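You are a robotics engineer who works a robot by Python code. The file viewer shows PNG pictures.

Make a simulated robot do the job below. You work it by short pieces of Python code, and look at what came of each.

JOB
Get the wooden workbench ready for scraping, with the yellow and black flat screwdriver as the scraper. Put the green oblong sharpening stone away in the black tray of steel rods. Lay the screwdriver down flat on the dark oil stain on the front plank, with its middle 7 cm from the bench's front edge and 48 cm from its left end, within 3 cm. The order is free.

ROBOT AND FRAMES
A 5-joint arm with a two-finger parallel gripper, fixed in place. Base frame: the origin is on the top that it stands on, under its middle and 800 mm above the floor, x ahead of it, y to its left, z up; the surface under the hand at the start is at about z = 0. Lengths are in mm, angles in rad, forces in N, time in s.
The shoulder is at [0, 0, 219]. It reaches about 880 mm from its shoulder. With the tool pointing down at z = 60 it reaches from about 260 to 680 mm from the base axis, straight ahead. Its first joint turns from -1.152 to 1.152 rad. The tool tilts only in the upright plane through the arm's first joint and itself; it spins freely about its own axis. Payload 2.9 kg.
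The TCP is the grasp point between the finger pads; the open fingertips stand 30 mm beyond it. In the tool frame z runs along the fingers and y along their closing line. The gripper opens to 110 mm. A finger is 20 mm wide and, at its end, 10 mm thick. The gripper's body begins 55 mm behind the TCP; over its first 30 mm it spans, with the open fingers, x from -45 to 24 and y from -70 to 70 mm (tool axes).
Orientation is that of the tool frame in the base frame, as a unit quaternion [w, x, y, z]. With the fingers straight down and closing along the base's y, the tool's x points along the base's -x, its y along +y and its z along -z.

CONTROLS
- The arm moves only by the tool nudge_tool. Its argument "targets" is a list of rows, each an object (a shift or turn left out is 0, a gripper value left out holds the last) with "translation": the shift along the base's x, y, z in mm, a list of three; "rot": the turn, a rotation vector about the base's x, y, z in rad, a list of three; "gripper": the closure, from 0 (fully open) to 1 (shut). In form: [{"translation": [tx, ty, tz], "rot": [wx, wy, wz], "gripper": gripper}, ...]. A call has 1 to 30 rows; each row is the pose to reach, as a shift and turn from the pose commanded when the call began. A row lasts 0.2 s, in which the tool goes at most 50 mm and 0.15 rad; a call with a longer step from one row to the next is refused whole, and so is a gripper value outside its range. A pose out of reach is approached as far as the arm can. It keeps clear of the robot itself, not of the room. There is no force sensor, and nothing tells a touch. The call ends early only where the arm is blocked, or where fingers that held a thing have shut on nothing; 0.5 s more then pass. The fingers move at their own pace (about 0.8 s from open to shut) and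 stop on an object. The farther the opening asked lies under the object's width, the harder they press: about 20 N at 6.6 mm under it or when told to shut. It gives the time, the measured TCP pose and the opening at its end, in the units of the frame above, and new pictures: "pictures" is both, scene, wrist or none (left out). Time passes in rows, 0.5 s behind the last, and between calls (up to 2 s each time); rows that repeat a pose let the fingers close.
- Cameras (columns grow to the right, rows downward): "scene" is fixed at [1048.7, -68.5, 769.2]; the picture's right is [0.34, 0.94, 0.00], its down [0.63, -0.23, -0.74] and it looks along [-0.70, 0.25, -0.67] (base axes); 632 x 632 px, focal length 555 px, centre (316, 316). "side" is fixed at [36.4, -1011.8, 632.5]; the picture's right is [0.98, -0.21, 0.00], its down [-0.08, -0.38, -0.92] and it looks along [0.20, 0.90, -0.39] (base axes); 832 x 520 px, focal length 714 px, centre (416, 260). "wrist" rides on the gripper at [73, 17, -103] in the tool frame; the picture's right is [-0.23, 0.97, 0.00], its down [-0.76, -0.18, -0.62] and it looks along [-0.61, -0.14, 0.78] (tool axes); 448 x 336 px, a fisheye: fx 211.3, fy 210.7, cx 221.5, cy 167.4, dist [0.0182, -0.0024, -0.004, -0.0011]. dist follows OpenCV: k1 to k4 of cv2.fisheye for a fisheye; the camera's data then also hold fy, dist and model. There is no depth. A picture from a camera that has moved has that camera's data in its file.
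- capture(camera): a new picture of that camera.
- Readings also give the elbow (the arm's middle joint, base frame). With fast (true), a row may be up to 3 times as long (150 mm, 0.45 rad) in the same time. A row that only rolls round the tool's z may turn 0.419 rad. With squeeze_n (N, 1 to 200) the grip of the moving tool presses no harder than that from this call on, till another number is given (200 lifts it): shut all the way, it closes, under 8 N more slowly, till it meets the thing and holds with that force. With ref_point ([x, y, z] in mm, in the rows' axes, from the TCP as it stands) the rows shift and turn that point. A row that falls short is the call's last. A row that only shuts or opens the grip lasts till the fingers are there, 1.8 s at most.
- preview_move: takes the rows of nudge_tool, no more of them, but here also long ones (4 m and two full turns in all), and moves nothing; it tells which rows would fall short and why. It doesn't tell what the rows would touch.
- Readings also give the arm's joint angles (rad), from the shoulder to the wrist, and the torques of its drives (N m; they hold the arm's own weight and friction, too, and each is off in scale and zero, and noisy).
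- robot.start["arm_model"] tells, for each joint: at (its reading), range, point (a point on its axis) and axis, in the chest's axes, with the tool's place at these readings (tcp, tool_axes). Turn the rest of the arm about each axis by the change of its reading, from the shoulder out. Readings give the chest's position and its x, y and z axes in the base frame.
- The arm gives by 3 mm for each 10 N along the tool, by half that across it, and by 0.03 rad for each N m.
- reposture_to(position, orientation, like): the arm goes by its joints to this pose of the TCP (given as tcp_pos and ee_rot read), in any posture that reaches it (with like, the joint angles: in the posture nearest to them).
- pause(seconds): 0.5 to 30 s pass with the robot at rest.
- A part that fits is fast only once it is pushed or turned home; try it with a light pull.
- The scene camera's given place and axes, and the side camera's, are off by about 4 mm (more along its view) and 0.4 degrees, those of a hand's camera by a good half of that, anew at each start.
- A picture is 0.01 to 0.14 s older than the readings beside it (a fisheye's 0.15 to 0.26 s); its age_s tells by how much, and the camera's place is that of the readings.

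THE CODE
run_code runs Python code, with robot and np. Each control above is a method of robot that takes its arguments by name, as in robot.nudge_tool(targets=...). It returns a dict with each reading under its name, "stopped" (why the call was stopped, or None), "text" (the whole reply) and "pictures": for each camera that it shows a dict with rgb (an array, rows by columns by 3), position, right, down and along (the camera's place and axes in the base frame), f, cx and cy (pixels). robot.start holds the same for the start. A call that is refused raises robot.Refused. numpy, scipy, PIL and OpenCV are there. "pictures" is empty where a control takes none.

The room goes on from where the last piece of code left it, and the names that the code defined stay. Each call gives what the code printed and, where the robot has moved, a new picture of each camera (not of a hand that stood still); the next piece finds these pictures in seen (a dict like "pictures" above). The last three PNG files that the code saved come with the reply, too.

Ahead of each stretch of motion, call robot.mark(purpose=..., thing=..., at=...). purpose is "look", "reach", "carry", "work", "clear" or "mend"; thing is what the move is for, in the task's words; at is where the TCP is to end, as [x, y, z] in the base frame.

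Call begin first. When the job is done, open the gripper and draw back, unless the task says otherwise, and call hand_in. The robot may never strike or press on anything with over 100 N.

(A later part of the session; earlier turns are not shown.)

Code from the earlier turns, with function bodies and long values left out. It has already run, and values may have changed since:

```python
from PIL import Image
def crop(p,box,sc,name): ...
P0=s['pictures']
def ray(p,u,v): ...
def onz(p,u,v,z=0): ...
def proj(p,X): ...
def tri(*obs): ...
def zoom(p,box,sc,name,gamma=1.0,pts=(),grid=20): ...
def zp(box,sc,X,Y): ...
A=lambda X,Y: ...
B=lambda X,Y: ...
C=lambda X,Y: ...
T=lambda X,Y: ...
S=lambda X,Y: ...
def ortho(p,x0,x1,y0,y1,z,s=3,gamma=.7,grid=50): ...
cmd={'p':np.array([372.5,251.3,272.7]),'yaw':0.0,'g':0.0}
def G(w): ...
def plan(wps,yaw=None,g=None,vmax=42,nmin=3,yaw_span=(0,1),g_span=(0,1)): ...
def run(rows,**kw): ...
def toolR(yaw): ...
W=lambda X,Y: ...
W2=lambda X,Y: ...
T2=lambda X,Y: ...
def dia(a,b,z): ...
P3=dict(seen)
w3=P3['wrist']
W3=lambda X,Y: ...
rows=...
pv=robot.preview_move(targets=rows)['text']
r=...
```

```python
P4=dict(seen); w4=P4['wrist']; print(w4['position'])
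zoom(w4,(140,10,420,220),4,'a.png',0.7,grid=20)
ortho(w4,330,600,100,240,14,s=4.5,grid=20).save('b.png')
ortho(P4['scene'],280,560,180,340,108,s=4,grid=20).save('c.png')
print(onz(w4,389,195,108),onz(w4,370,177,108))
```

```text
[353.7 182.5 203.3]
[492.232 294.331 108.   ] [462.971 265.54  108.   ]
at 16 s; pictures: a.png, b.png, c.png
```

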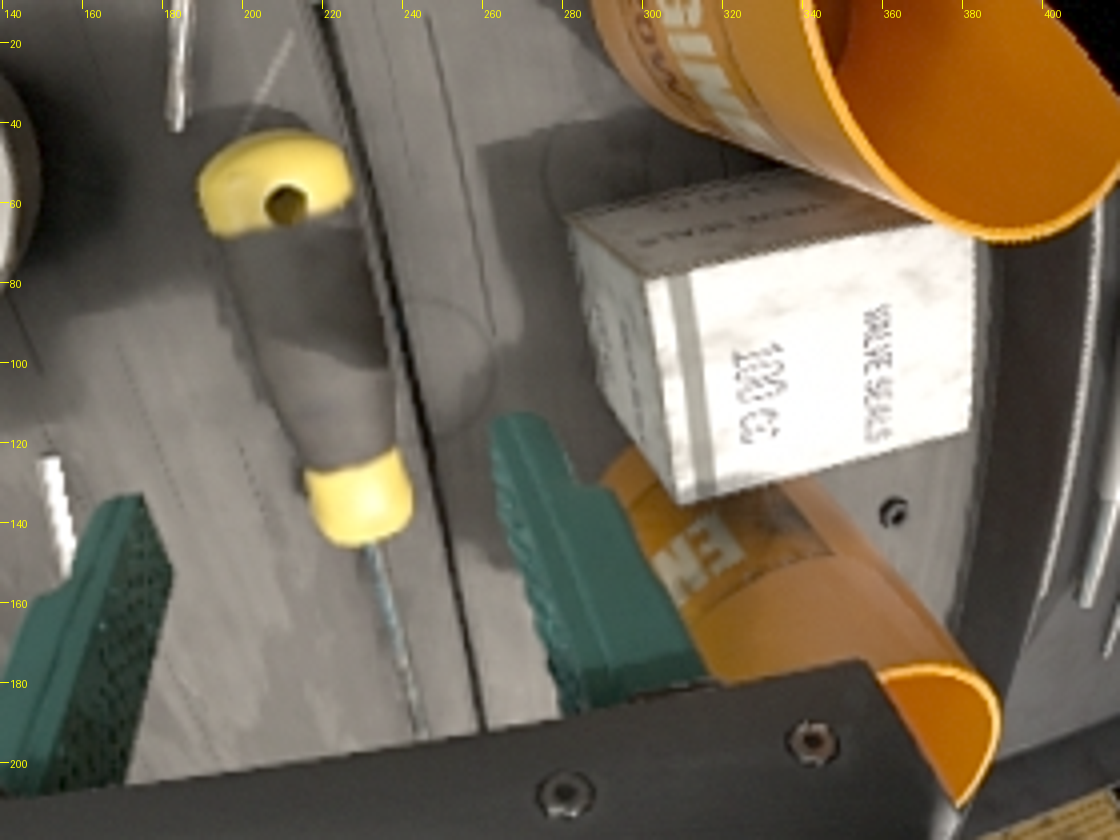

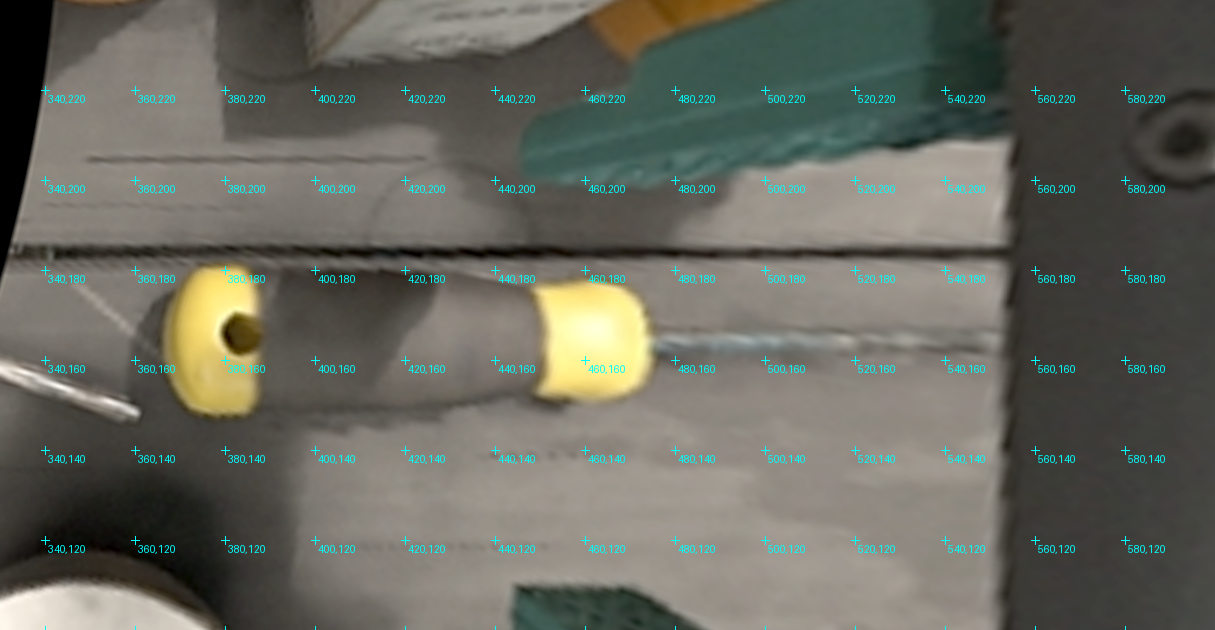

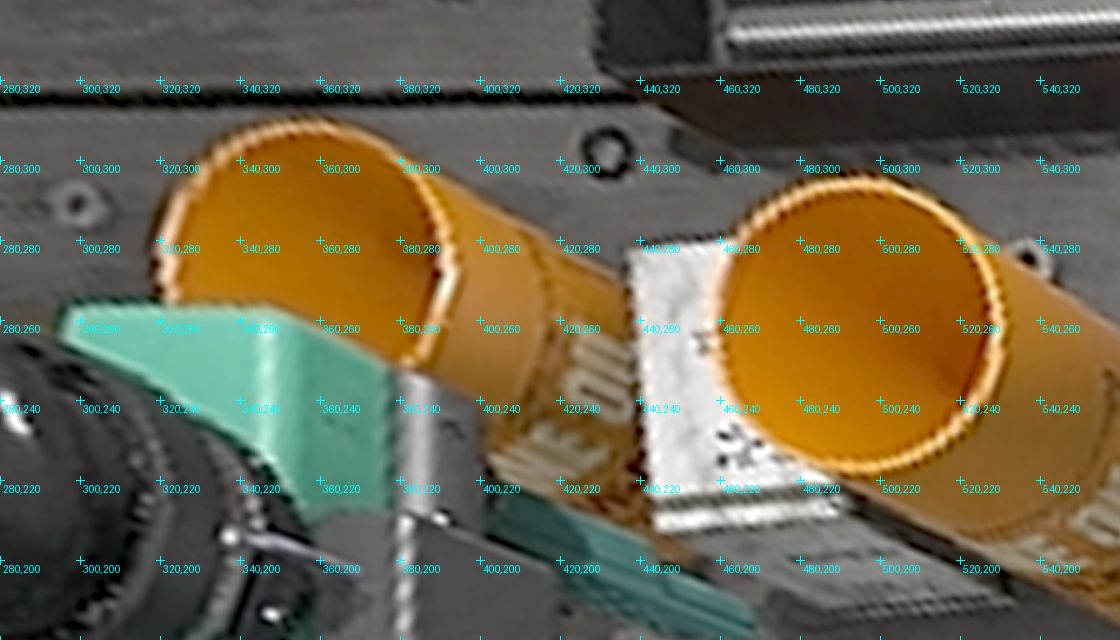

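```python
print(robot.preview_move(targets=[{'translation':list(np.array([236,-93.5,34])-cmd['p']),'rot':[0,0,np.radians(14)]}])['text'])
rows=plan([(426,165,34)],yaw=0.0,g=G(56),vmax=22)
r=run(rows)
if r['stopped'] is None: r=run([{'gripper':1.0}])
```

```text
every row is in reach
time_s: 17.4
tcp_pos: [425.4, 165.4, 33.1]
ee_rot: [0.001, 0.0, 1.0, 0.0]
opening: 56.2
joint angles: [-0.372, 0.614, 0.0, 1.847, 0.0, 0.679, 0.374]
joint torques: [0.36, -11.01, 0.44, -4.05, -0.02, -0.09, 0.02]
elbow: [205.8, 78.1, 480.7]
joints allow a turn about the tool's z of: [2.618, -3.316]
chest position: [0.2, -0.4, 219.6]
chest axes: [[1.0, 0.0, 0.0], [0.0, 1.0, 0.0], [0.0, 0.0, 1.0]]
stopped None cmd {'p': array([426., 165.,  34.]), 'yaw': 0.0, 'g': 0.49090909090909096}
time_s: 18.2
tcp_pos: [425.1, 165.3, 32.8]
ee_rot: [0.001, 0.0, 1.0, 0.0]
opening: 32.2
joint angles: [-0.372, 0.614, 0.0, 1.847, 0.0, 0.677, 0.374]
joint torques: [0.37, -11.42, 0.55, -3.84, -0.07, -0.03, -0.05]
elbow: [205.8, 78.1, 480.7]
joints allow a turn about the tool's z of: [2.618, -3.316]
chest position: [0.2, -0.4, 219.6]
chest axes: [[1.0, 0.0, 0.0], [0.0, 1.0, 0.0], [0.0, 0.0, 1.0]]
stopped None cmd {'p': array([426., 165.,  34.]), 'yaw': 0.0, 'g': 1.0}
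at 18 s; pictures: scene, wrist, side
```

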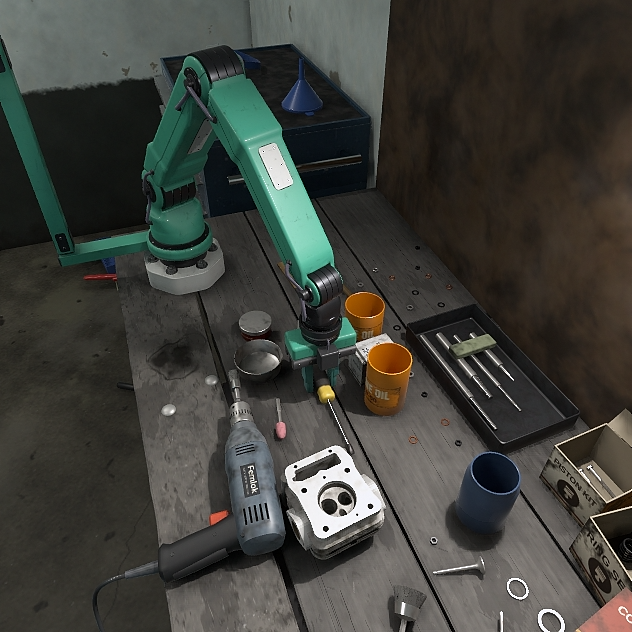

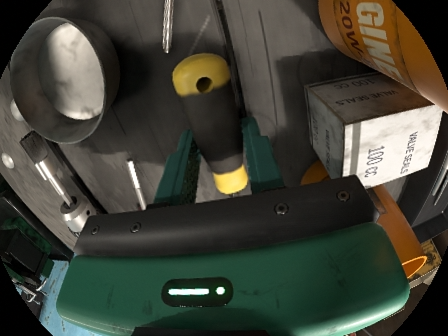

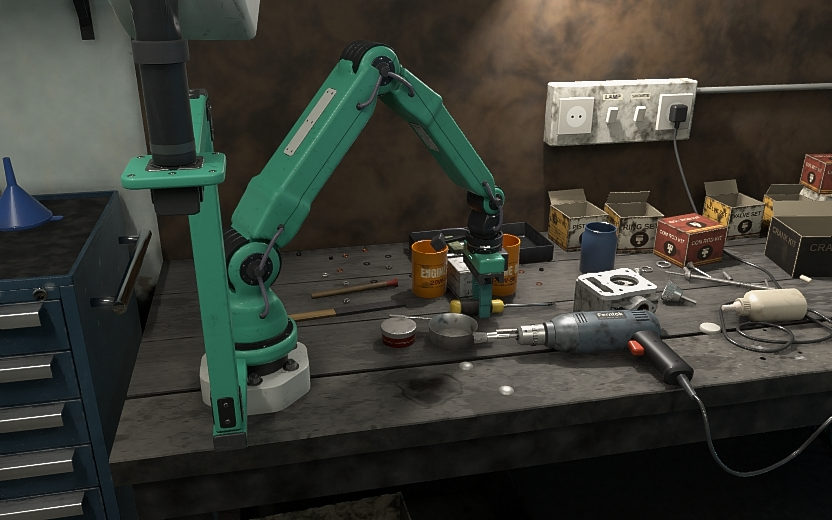

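```python
P5=dict(seen)
robot.mark(purpose='carry',thing='yellow and black flat screwdriver to the dark oil stain',at=[236,-95,33])
rows=plan([(422,160,92),(360,85,135),(275,-35,125),(240,-88,90),(236,-95,55)],yaw=np.radians(13),yaw_span=(.2,.85),vmax=38)
pv=robot.preview_move(targets=rows)['text']; print(len(rows),pv)
if 'every row' in pv: r=run(rows)
```

```text
15 every row is in reach
time_s: 20.4
tcp_pos: [329.3, 45.6, 133.1]
ee_rot: [0.001, -0.055, 0.999, 0.001]
opening: 0.0
joint angles: [-0.141, 0.127, 0.0, 2.224, 0.0, 0.789, 0.033]
joint torques: [0.56, -6.83, 0.11, -4.14, -0.07, -0.07, 0.0]
elbow: [71.4, 9.9, 551.2]
joints allow a turn about the tool's z of: [2.967, -2.967]
chest position: [0.2, -0.4, 219.6]
chest axes: [[1.0, 0.0, 0.0], [0.0, 1.0, 0.0], [0.0, 0.0, 1.0]]
stopped in row 8: the held thing left the tool; the commanded pose is now the measured one
stopped stopped in row 8: the held thing left the tool; the commanded pose is now the measured one cmd {'p': array([236., -95.,  55.]), 'yaw': 0.22689280275926285, 'g': 1.0}
at 20 s; pictures: scene, wrist, side
```

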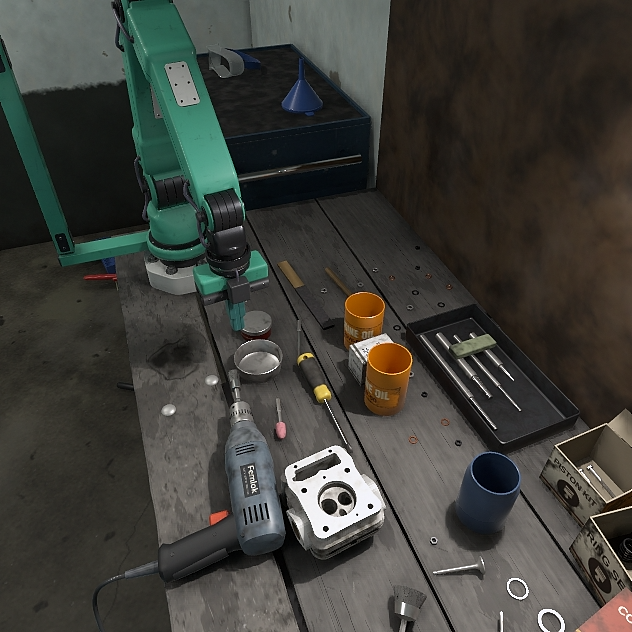

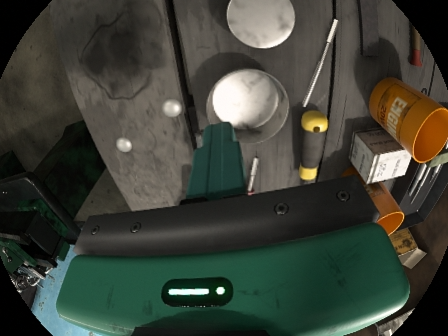

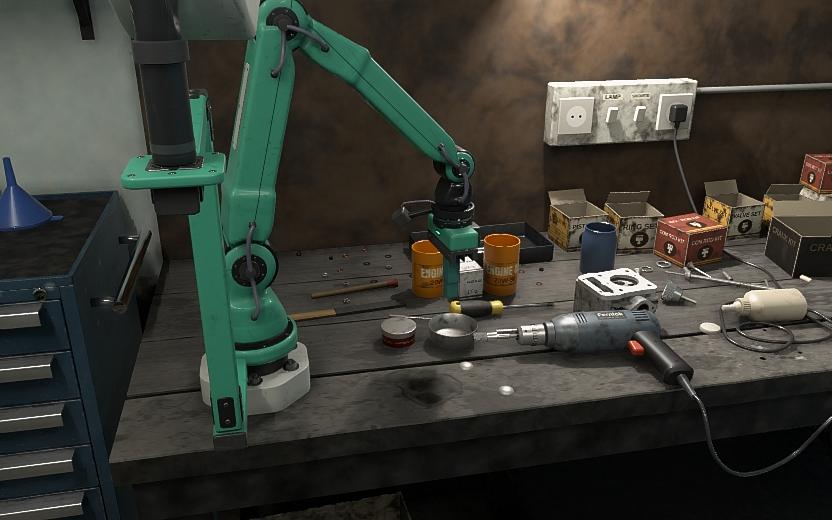

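```python
P6=dict(seen); w6=P6['wrist']; w5=P5['wrist']
for i,x in enumerate(rows[:9]): print(i+1,np.round(x['translation'],1))
cmd['p']=np.array(r['tcp_pos']); cmd['yaw']=2*np.arctan2(0.055,0.999); print(cmd, w6['position'], w5['position'])
def pair(ps,box,sc,name,vert=False,g=.7):
    ims=[]
    for p in ps:
        zoom(p,box,sc,'_t.bmp',g,grid=10); ims.append(np.array(Image.open('_t.bmp')))
    Image.fromarray(np.concatenate(ims,0 if vert else 1)).save(name)
pair([P0['scene'],P5['scene'],P6['scene']],(285,310,365,460),6,'a.png')
pair([P0['side'],P5['side'],P6['side']],(435,285,565,325),9,'b.png',True)
zoom(w5,(140,30,310,210),6,'c.png',0.6,grid=10)
```

```text
1 [-0.  -0.1  6.6]
2 [-0.6 -0.8 24.9]
3 [-3.1 -3.9 52.5]
4 [-16.6 -19.9  77.9]
5 [-37.9 -45.2  92.7]
6 [-60.3 -72.7 100.5]
7 [ -82.3 -101.7  100.6]
8 [-103.6 -131.2   99.1]
9 [-124.3 -161.    96.4]
{'p': array([329.3,  45.6, 133.1]), 'yaw': np.float64(0.10999906191316966), 'g': 1.0} [255.4  54.3 236.8] [351.8 182.4 135.5]
at 20 s; pictures: a.png, b.png, c.png
```

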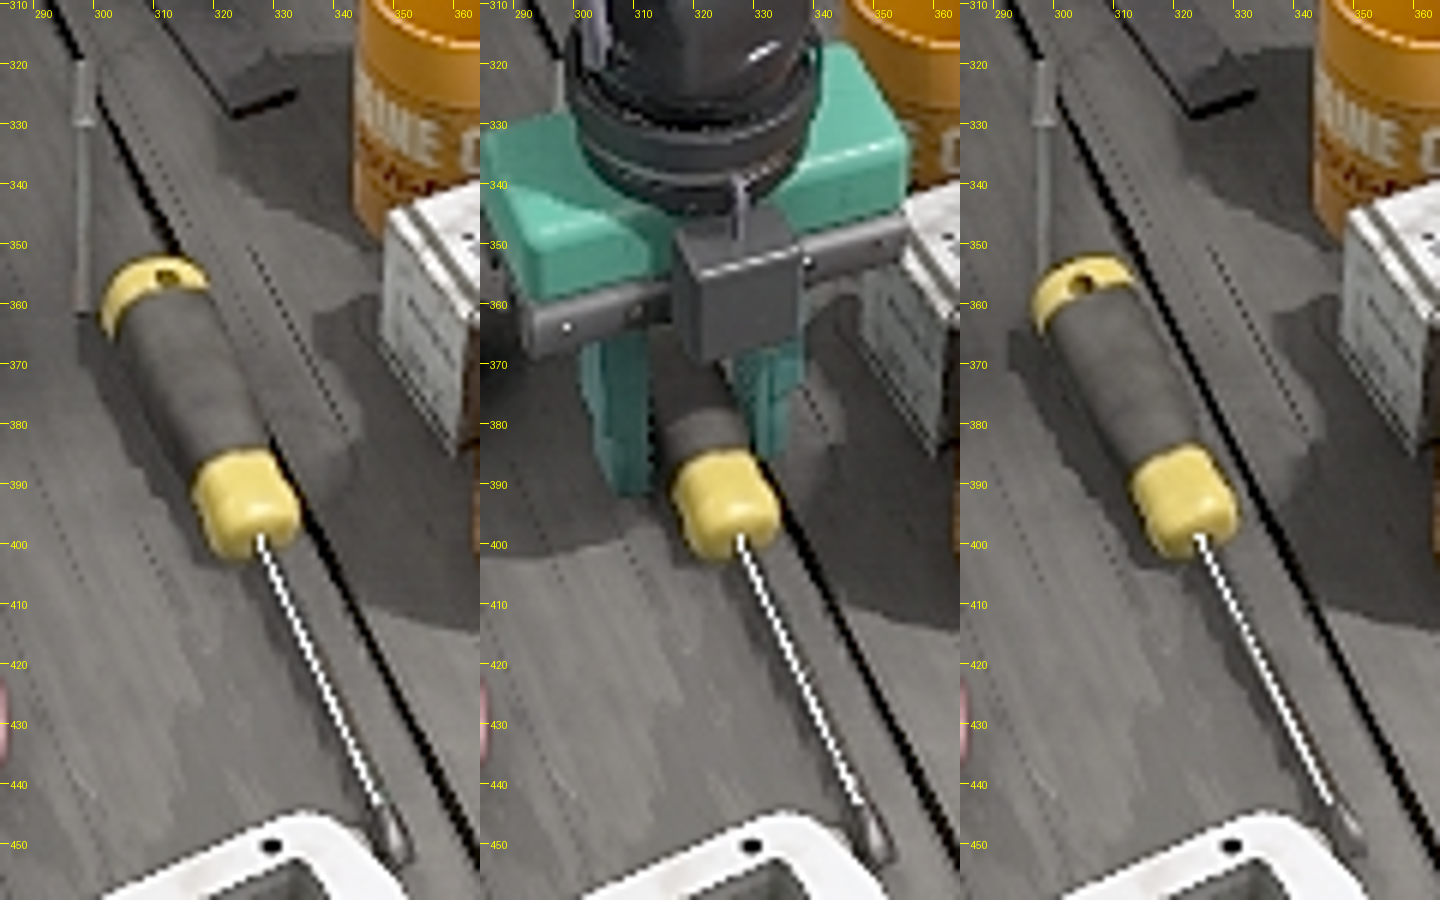

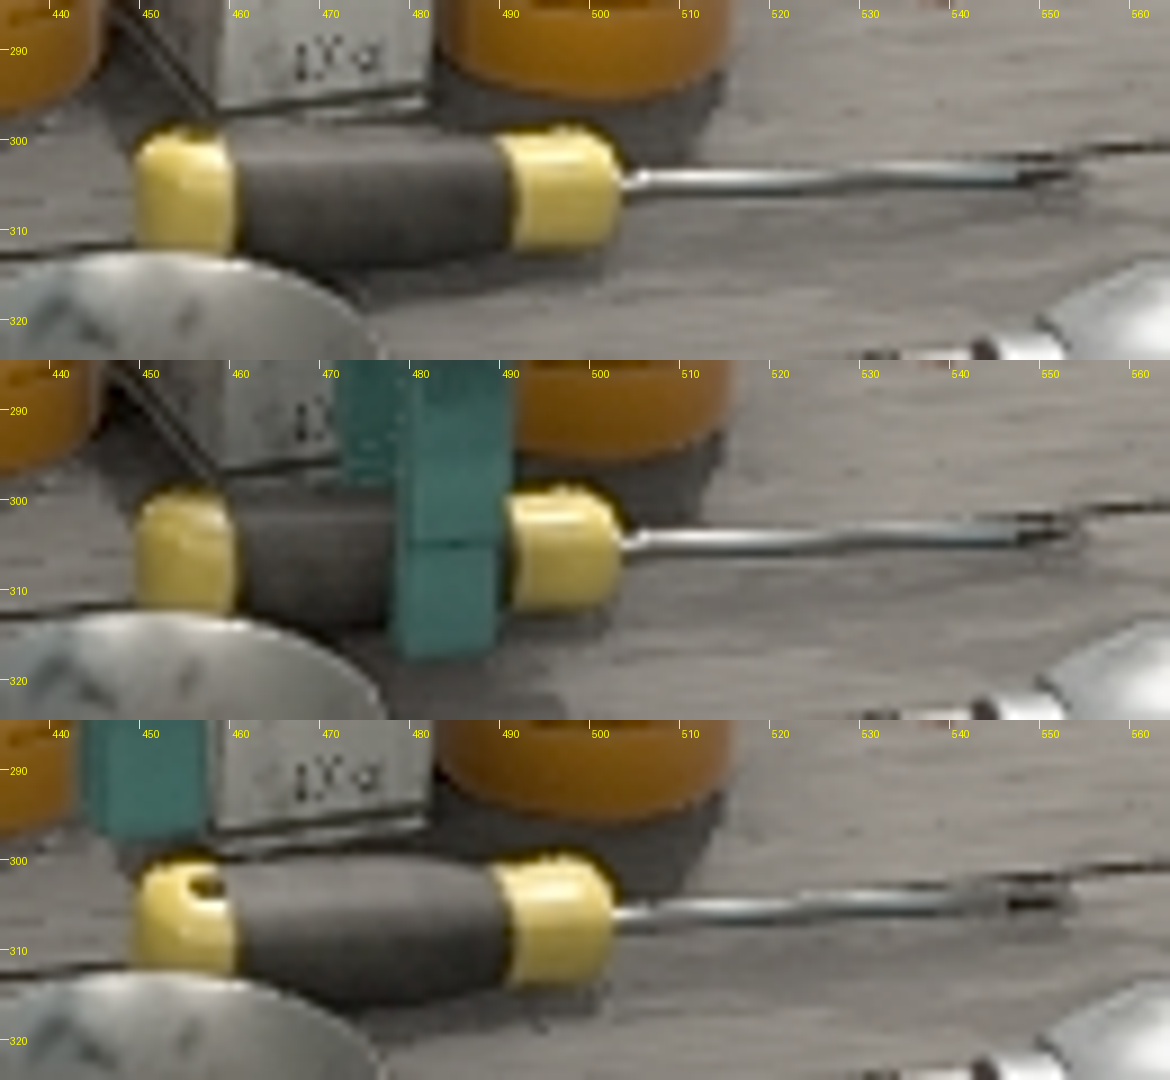

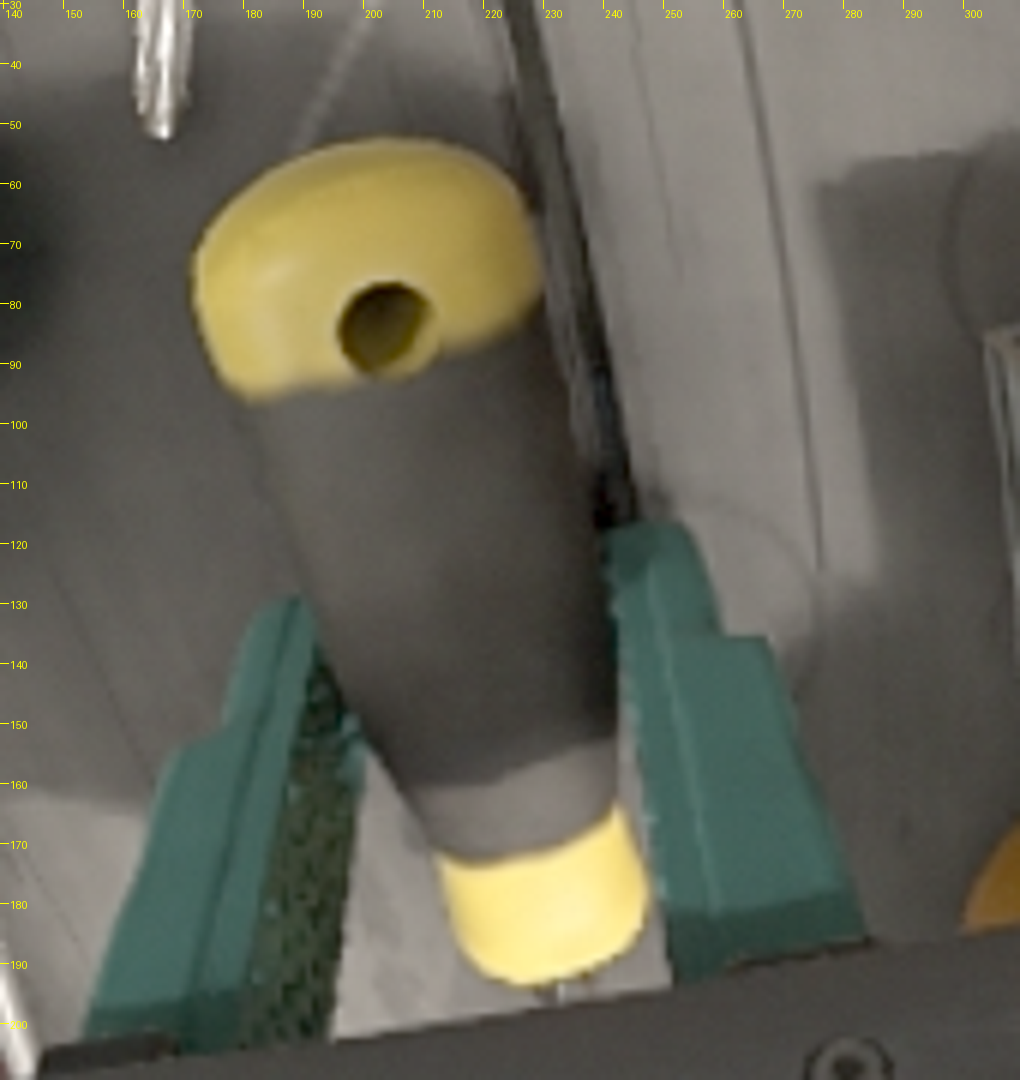

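```python
a=np.array(ortho(w4,330,600,120,210,15,s=4.5,grid=20)); b=np.array(ortho(w6,330,600,120,210,15,s=4.5,grid=20)); c=np.array(ortho(w5,330,600,120,210,15,s=4.5,grid=20))
Image.fromarray(np.concatenate([a,c,b],0)).save('a.png')
a=np.array(ortho(P0['scene'],330,600,120,210,15,s=4.5,grid=20)); b=np.array(ortho(P6['scene'],330,600,120,210,15,s=4.5,grid=20))
Image.fromarray(np.concatenate([a,b],0)).save('b.png')
for tgt in [(230,-100,32),(226,-100,32),(222,-100,32),(218,-100,32),(226,-100,60)]:
    print(tgt,round(np.hypot(*tgt[:2]),1),robot.preview_move(targets=[{'translation':list(np.array(tgt)-cmd['p']),'rot':[0,0,.2]}])['text'])
```

```text
(230, -100, 32) 250.8 every row is in reach
(226, -100, 32) 247.1 would fall short: row 1 (row 1: joint 3 at its end (1 is at the shoulder); short by 8.0 mm and 0.0 rad; no clear posture reaches the last pose from here; it does with the tool turned by [0.122, 0.227, 0.0] rad about the base axes)
(222, -100, 32) 243.5 would fall short: row 1 (row 1: joint 3 at its end (1 is at the shoulder); short by 21.0 mm and 0.017 rad; no clear posture reaches the last pose from here; it does with the tool turned by [0.122, 0.227, 0.0] rad about the base axes)
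(218, -100, 32) 239.8 would fall short: row 1 (row 1: joint 3 at its end (1 is at the shoulder); short by 32.0 mm and 0.035 rad; no clear posture reaches the last pose from here; it does with the tool turned by [0.122, 0.227, 0.0] rad about the base axes)
(226, -100, 60) 247.1 every row is in reach
at 20 s; pictures: scene, wrist, side, a.png, b.png
```

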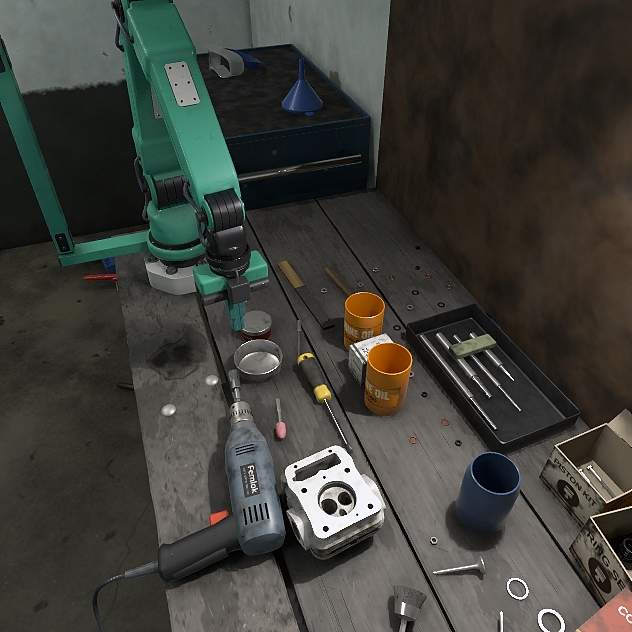

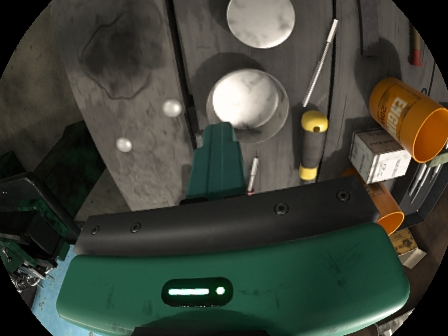

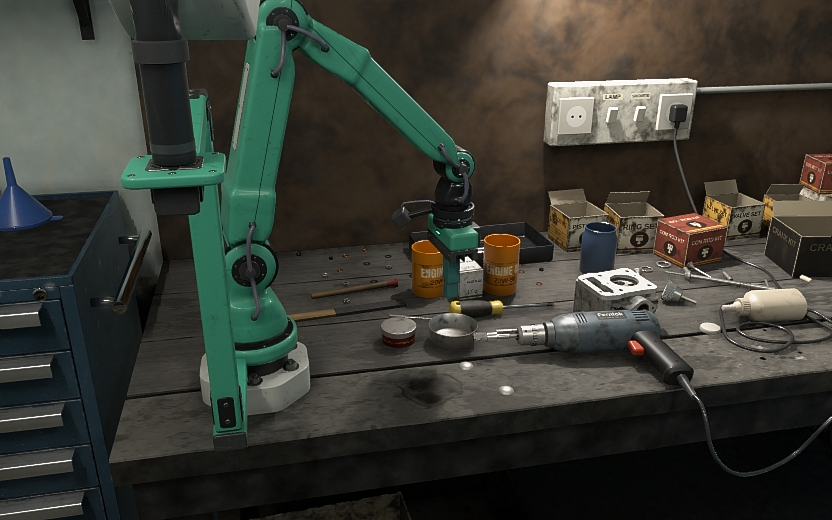

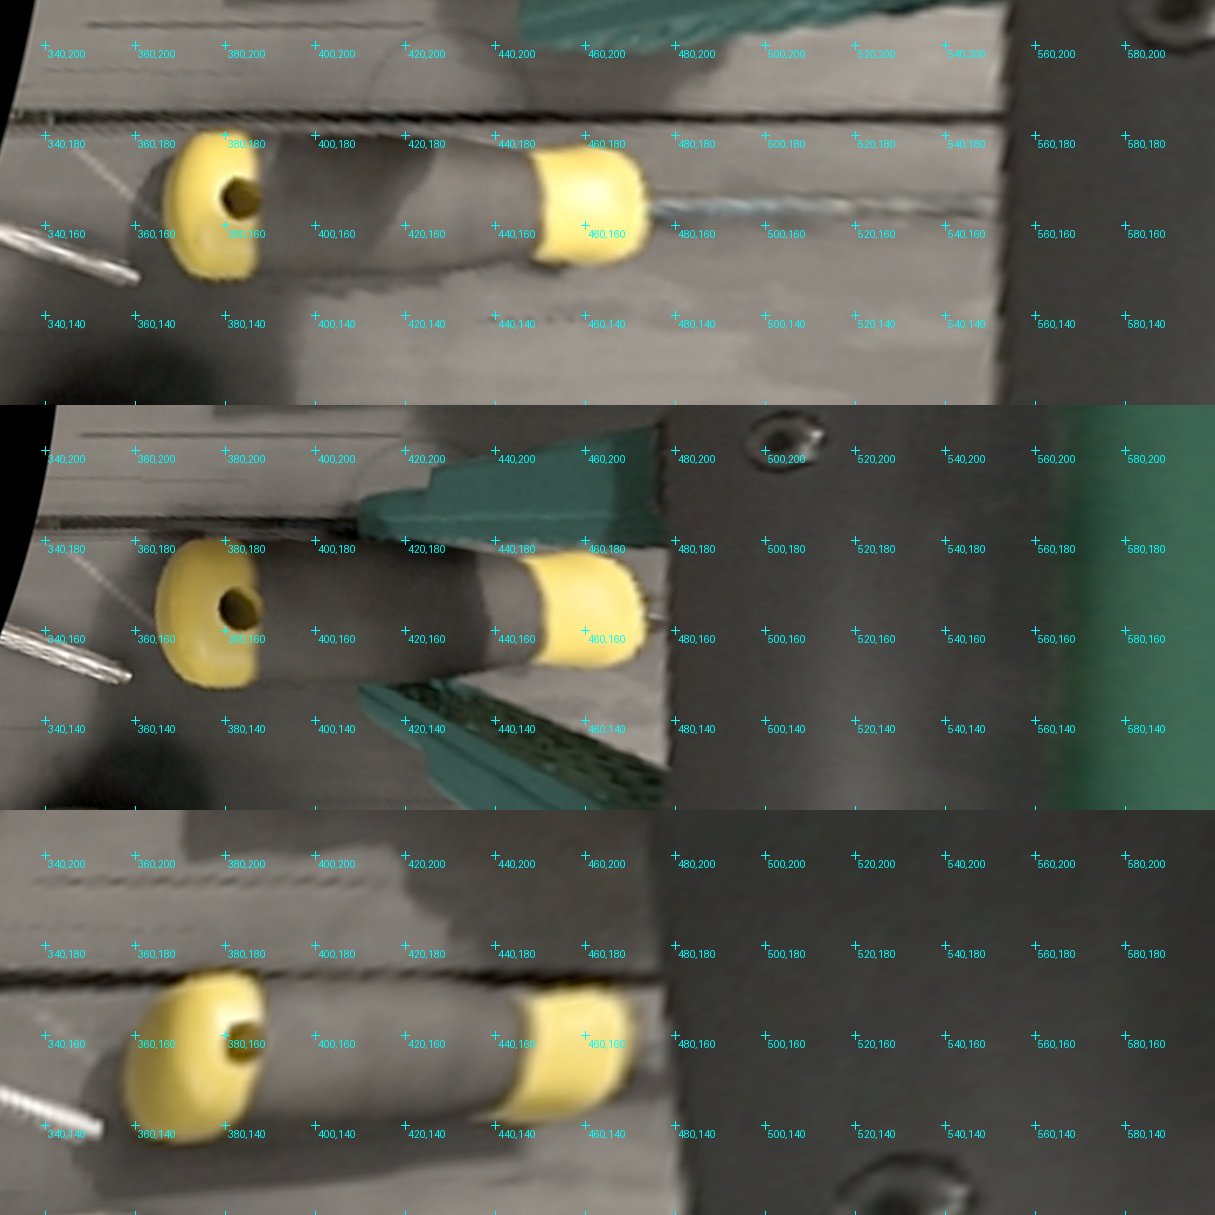

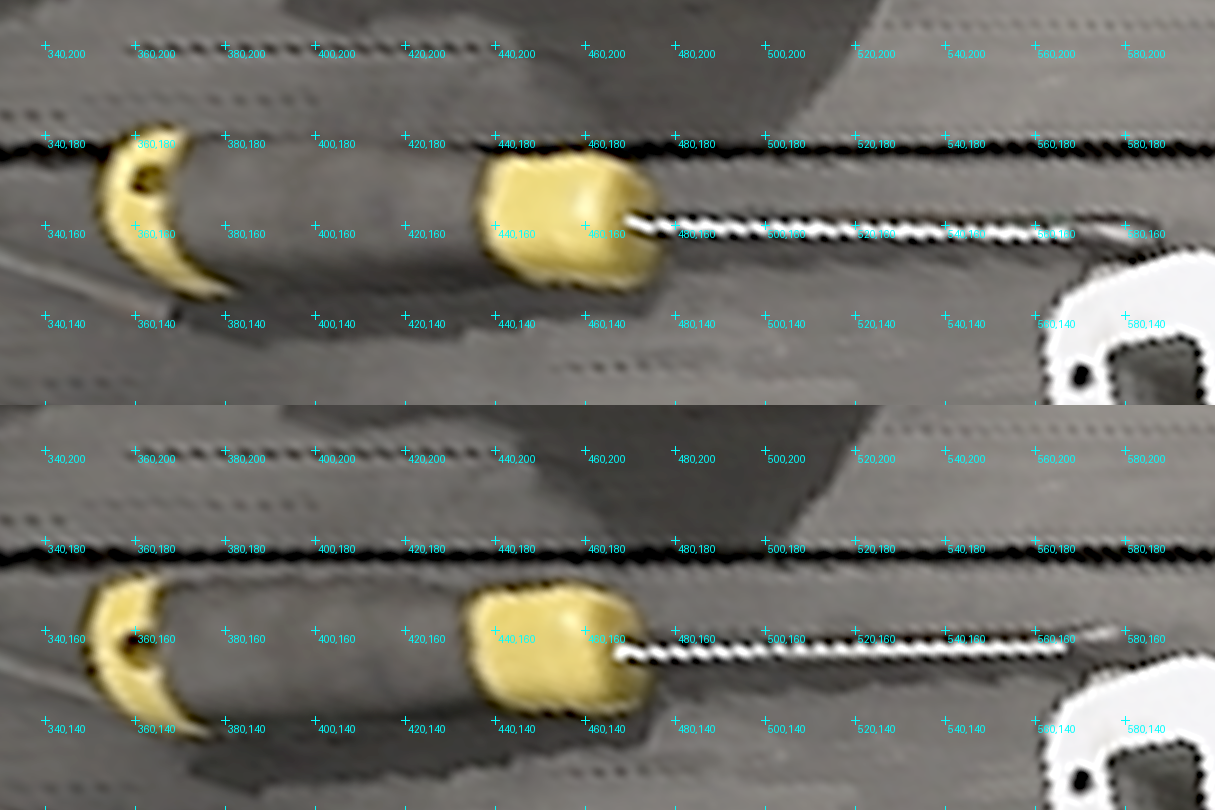

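```python
def run(rows,**kw):
    r=robot.nudge_tool(targets=rows,**kw)
    cmd['g']=rows[-1].get('gripper',cmd['g'])
    if r['stopped'] is None:
        cmd['p']=cmd['p']+np.array(rows[-1].get('translation',[0,0,0])); cmd['yaw']+=rows[-1].get('rot',[0,0,0])[2]
    else:
        q=r['ee_rot']; cmd['p']=np.array(r['tcp_pos']); cmd['yaw']=2*np.arctan(-q[1]/q[2])
    print(r['text']); print('stopped',r['stopped'],'cmd',cmd); return r
robot.mark(purpose='mend',thing='yellow and black flat screwdriver that slipped',at=[414,158,32])
rows=plan([(390,128,122),(412,156,82),(414,158,33)],yaw=np.radians(1.5),g=G(58),g_span=(0,.45),yaw_span=(0,.7),vmax=30)
pv=robot.preview_move(targets=rows)['text']; print(len(rows),pv)
r=run(rows,pictures='wrist')
w7=r['pictures']['wrist']
if r['stopped'] is None: r=run([{'gripper':1.0}],squeeze_n=40,pictures='wrist')
w8=r['pictures']['wrist']
pair([w7,w8],(150,40,290,215),5,'a.png')
```

```text
9 every row is in reach
time_s: 22.6
tcp_pos: [415.3, 158.5, 34.3]
ee_rot: [-0.001, -0.011, 1.0, 0.0]
opening: 59.0
joint angles: [-0.367, 0.59, 0.0, 1.888, 0.0, 0.665, 0.344]
joint torques: [0.43, -11.14, 0.23, -3.42, -0.06, -0.08, -0.05]
elbow: [198.6, 76.4, 488.1]
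joints allow a turn about the tool's z of: [2.618, -3.316]
chest position: [0.2, -0.4, 219.6]
chest axes: [[1.0, 0.0, 0.0], [0.0, 1.0, 0.0], [0.0, 0.0, 1.0]]
stopped None cmd {'p': array([414., 158.,  33.]), 'yaw': np.float64(0.026179938779914952), 'g': 0.4727272727272728}
time_s: 23.3
tcp_pos: [415.2, 158.3, 34.1]
ee_rot: [-0.001, -0.011, 1.0, 0.0]
opening: 33.0
joint angles: [-0.367, 0.59, 0.0, 1.888, 0.0, 0.665, 0.344]
joint torques: [0.32, -11.23, 0.47, -4.3, -0.09, 0.04, -0.01]
elbow: [198.6, 76.4, 488.1]
joints allow a turn about the tool's z of: [2.618, -3.316]
chest position: [0.2, -0.4, 219.6]
chest axes: [[1.0, 0.0, 0.0], [0.0, 1.0, 0.0], [0.0, 0.0, 1.0]]
stopped None cmd {'p': array([414., 158.,  33.]), 'yaw': np.float64(0.026179938779914952), 'g': 1.0}
at 23 s; pictures: scene, wrist, side, a.png
```

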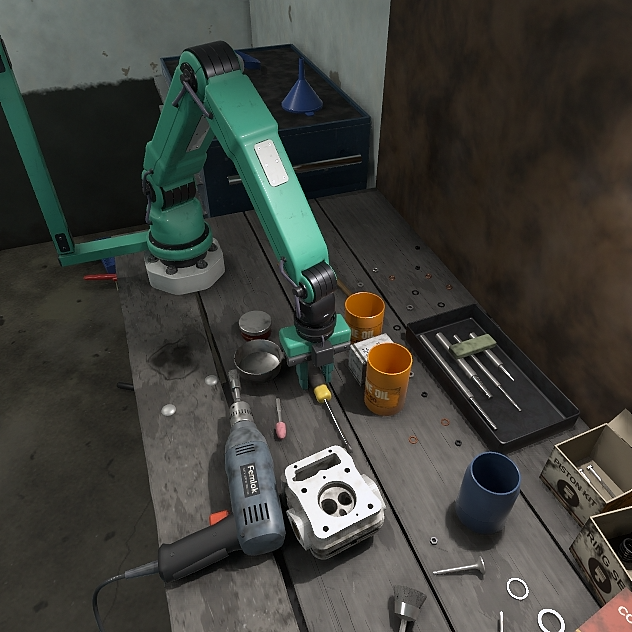

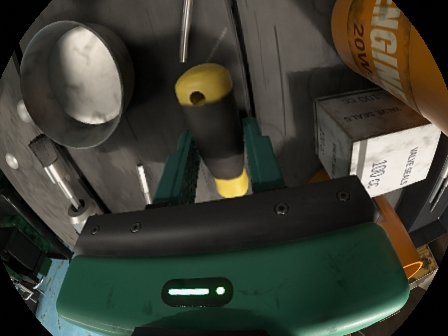

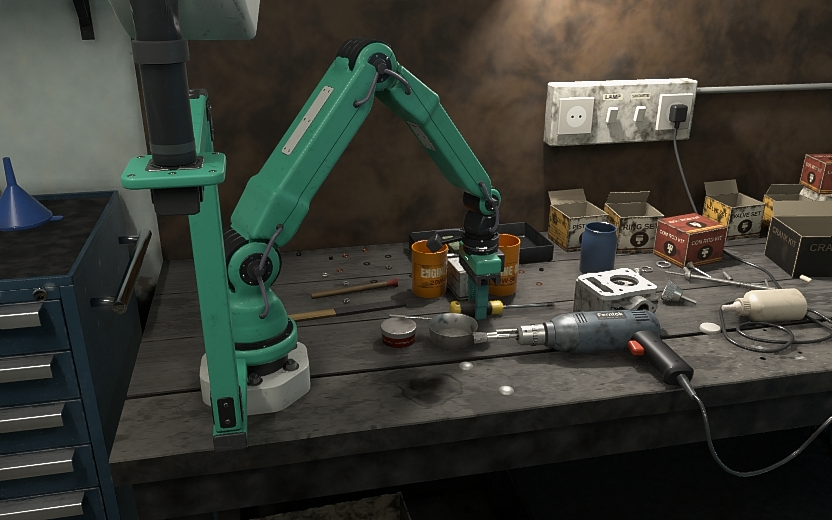

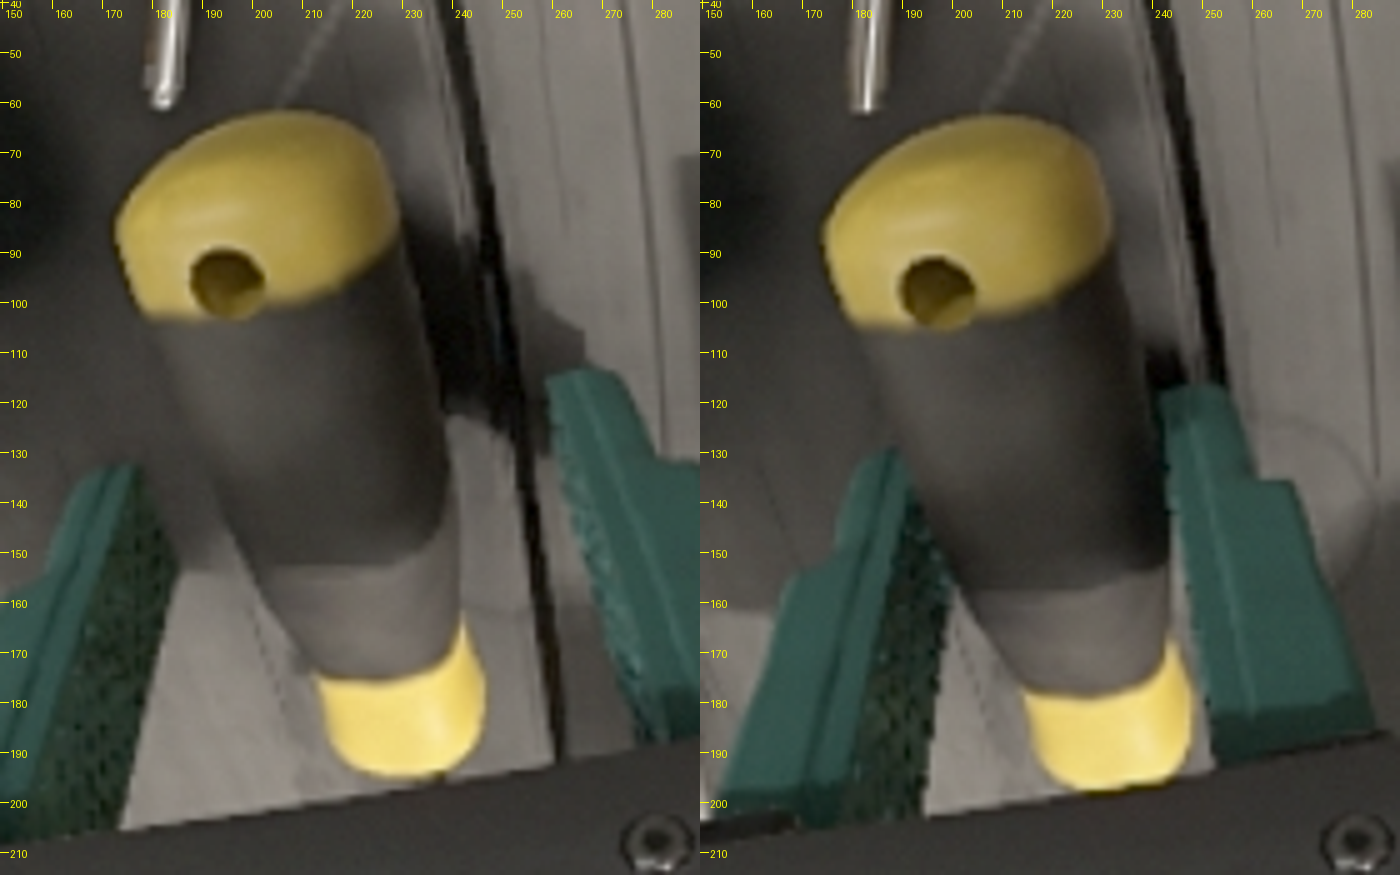

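```python
P7=dict(seen)
robot.mark(purpose='carry',thing='yellow and black flat screwdriver to the dark oil stain',at=[232,-102,34])
r=run(plan([(414,158,58)],vmax=11))
caps={c:robot.capture(camera=c)['pictures'][c] for c in('wrist','side')}
pair([P7['wrist'],caps['wrist']],(150,40,290,215),5,'a.png')
pair([P7['side'],caps['side']],(435,270,565,325),9,'b.png',True)
```

```text
time_s: 24.4
tcp_pos: [414.6, 157.7, 59.2]
ee_rot: [-0.001, -0.011, 1.0, 0.0]
opening: 33.0
joint angles: [-0.363, 0.539, 0.0, 1.883, 0.0, 0.721, 0.34]
joint torques: [0.16, -11.63, 0.0, -4.75, -0.01, 0.06, 0.0]
elbow: [187.7, 71.0, 498.4]
joints allow a turn about the tool's z of: [2.618, -3.316]
chest position: [0.2, -0.4, 219.6]
chest axes: [[1.0, 0.0, 0.0], [0.0, 1.0, 0.0], [0.0, 0.0, 1.0]]
stopped None cmd {'p': array([414., 158.,  58.]), 'yaw': np.float64(0.026179938779914952), 'g': 1.0}
at 24 s; pictures: scene, wrist, side, a.png, b.png
```

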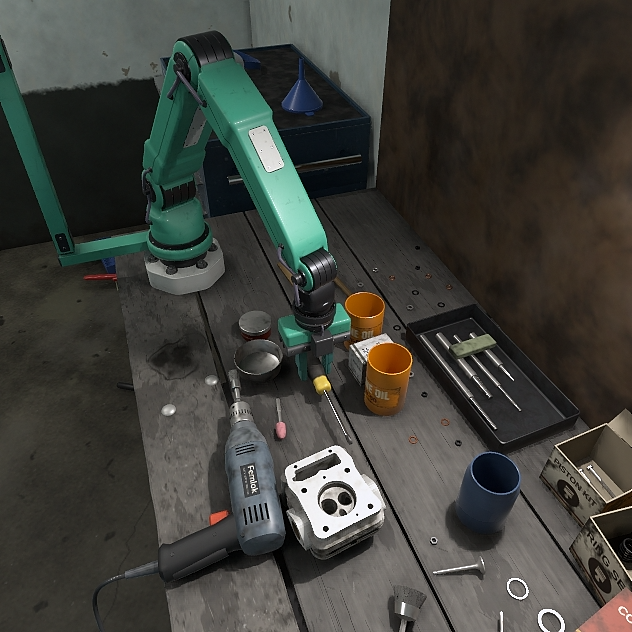

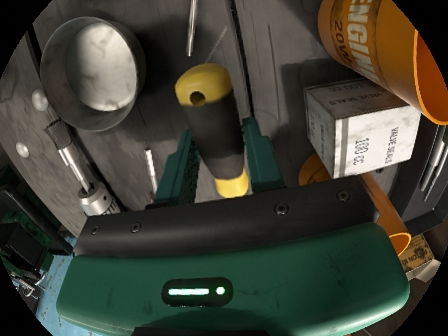

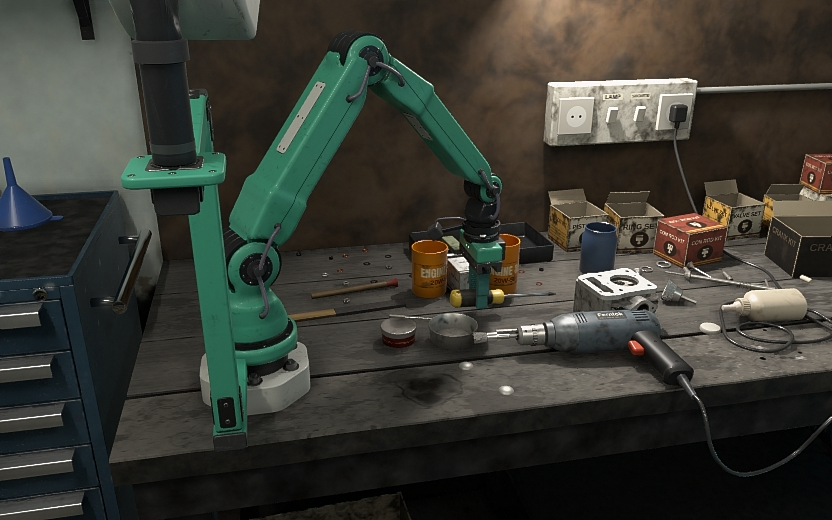

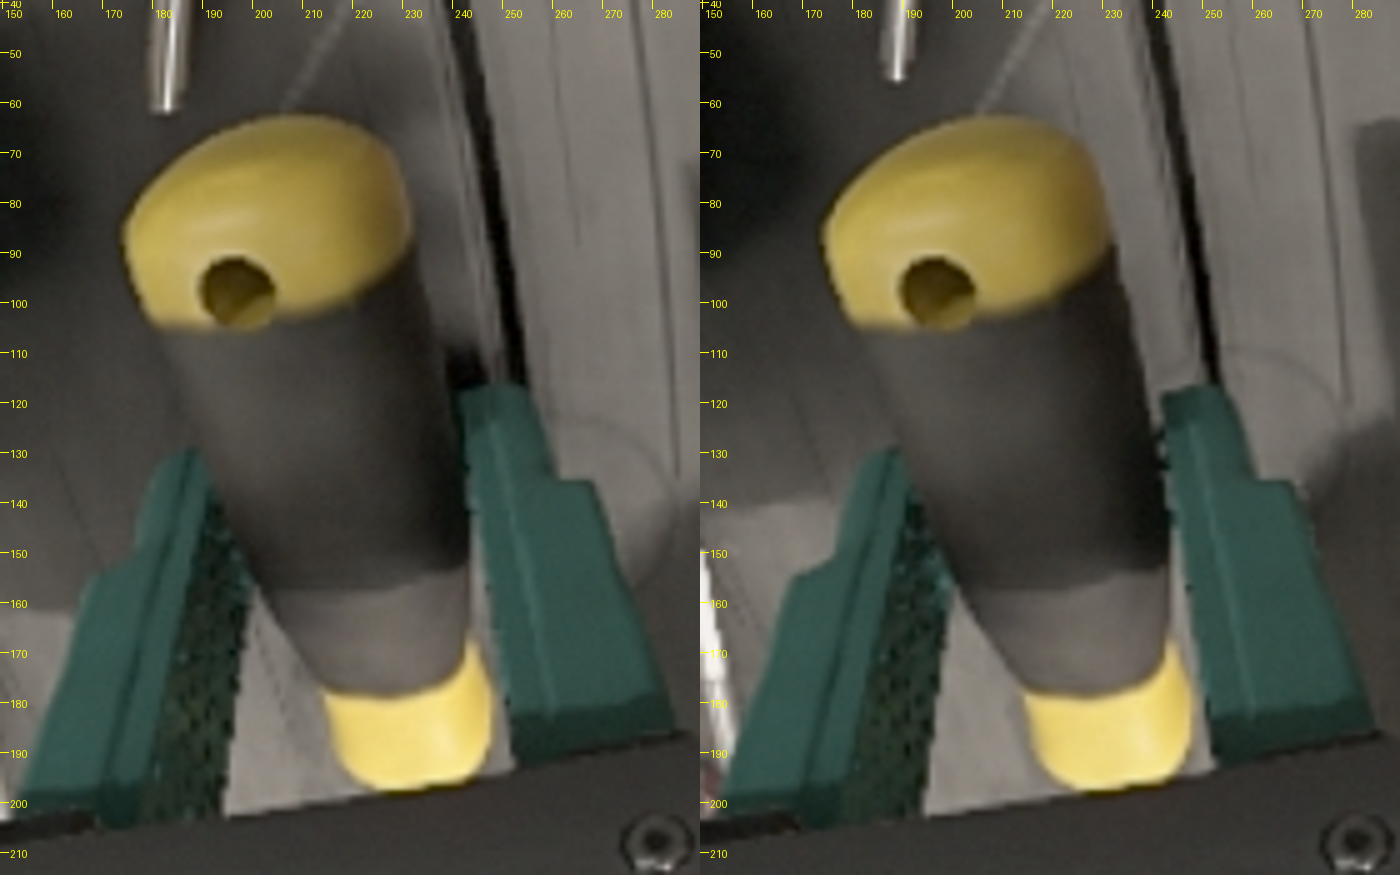

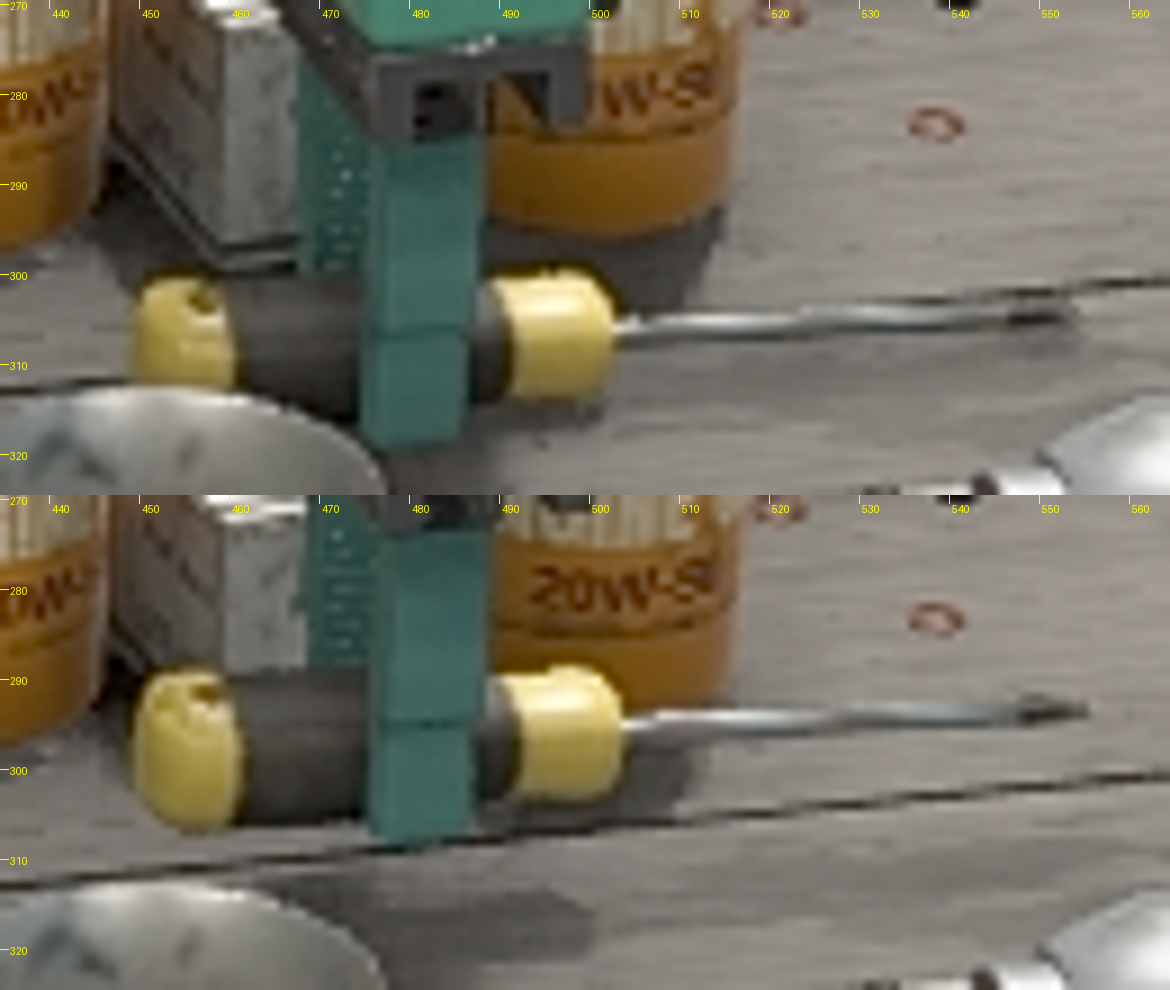

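```python
rows=plan([(406,148,98),(350,75,124),(272,-38,116),(235,-96,84),(230.5,-103,52)],yaw=np.radians(18),yaw_span=(.15,.85),vmax=30)
pv=robot.preview_move(targets=rows+[{'translation':list(np.array([230.5,-103,32])-cmd['p']),'rot':rows[-1]['rot']}])['text']; print(len(rows),pv)
if 'every row' in pv: r=run(rows)
```

```text
17 every row is in reach
time_s: 28.2
tcp_pos: [230.9, -101.3, 51.6]
ee_rot: [0.001, -0.156, 0.988, -0.002]
opening: 33.0
joint angles: [0.414, 0.164, 0.0, 2.546, 0.0, 0.429, -0.724]
joint torques: [-0.14, -5.83, 0.31, -3.07, 0.03, -0.14, 0.0]
elbow: [76.4, -33.6, 550.7]
joints allow a turn about the tool's z of: [3.665, -2.269]
chest position: [0.2, -0.4, 219.6]
chest axes: [[1.0, 0.0, 0.0], [0.0, 1.0, 0.0], [0.0, 0.0, 1.0]]
stopped None cmd {'p': array([ 230.5, -103. ,   52. ]), 'yaw': np.float64(0.3141592653589793), 'g': 1.0}
at 28 s; pictures: scene, wrist, side
```

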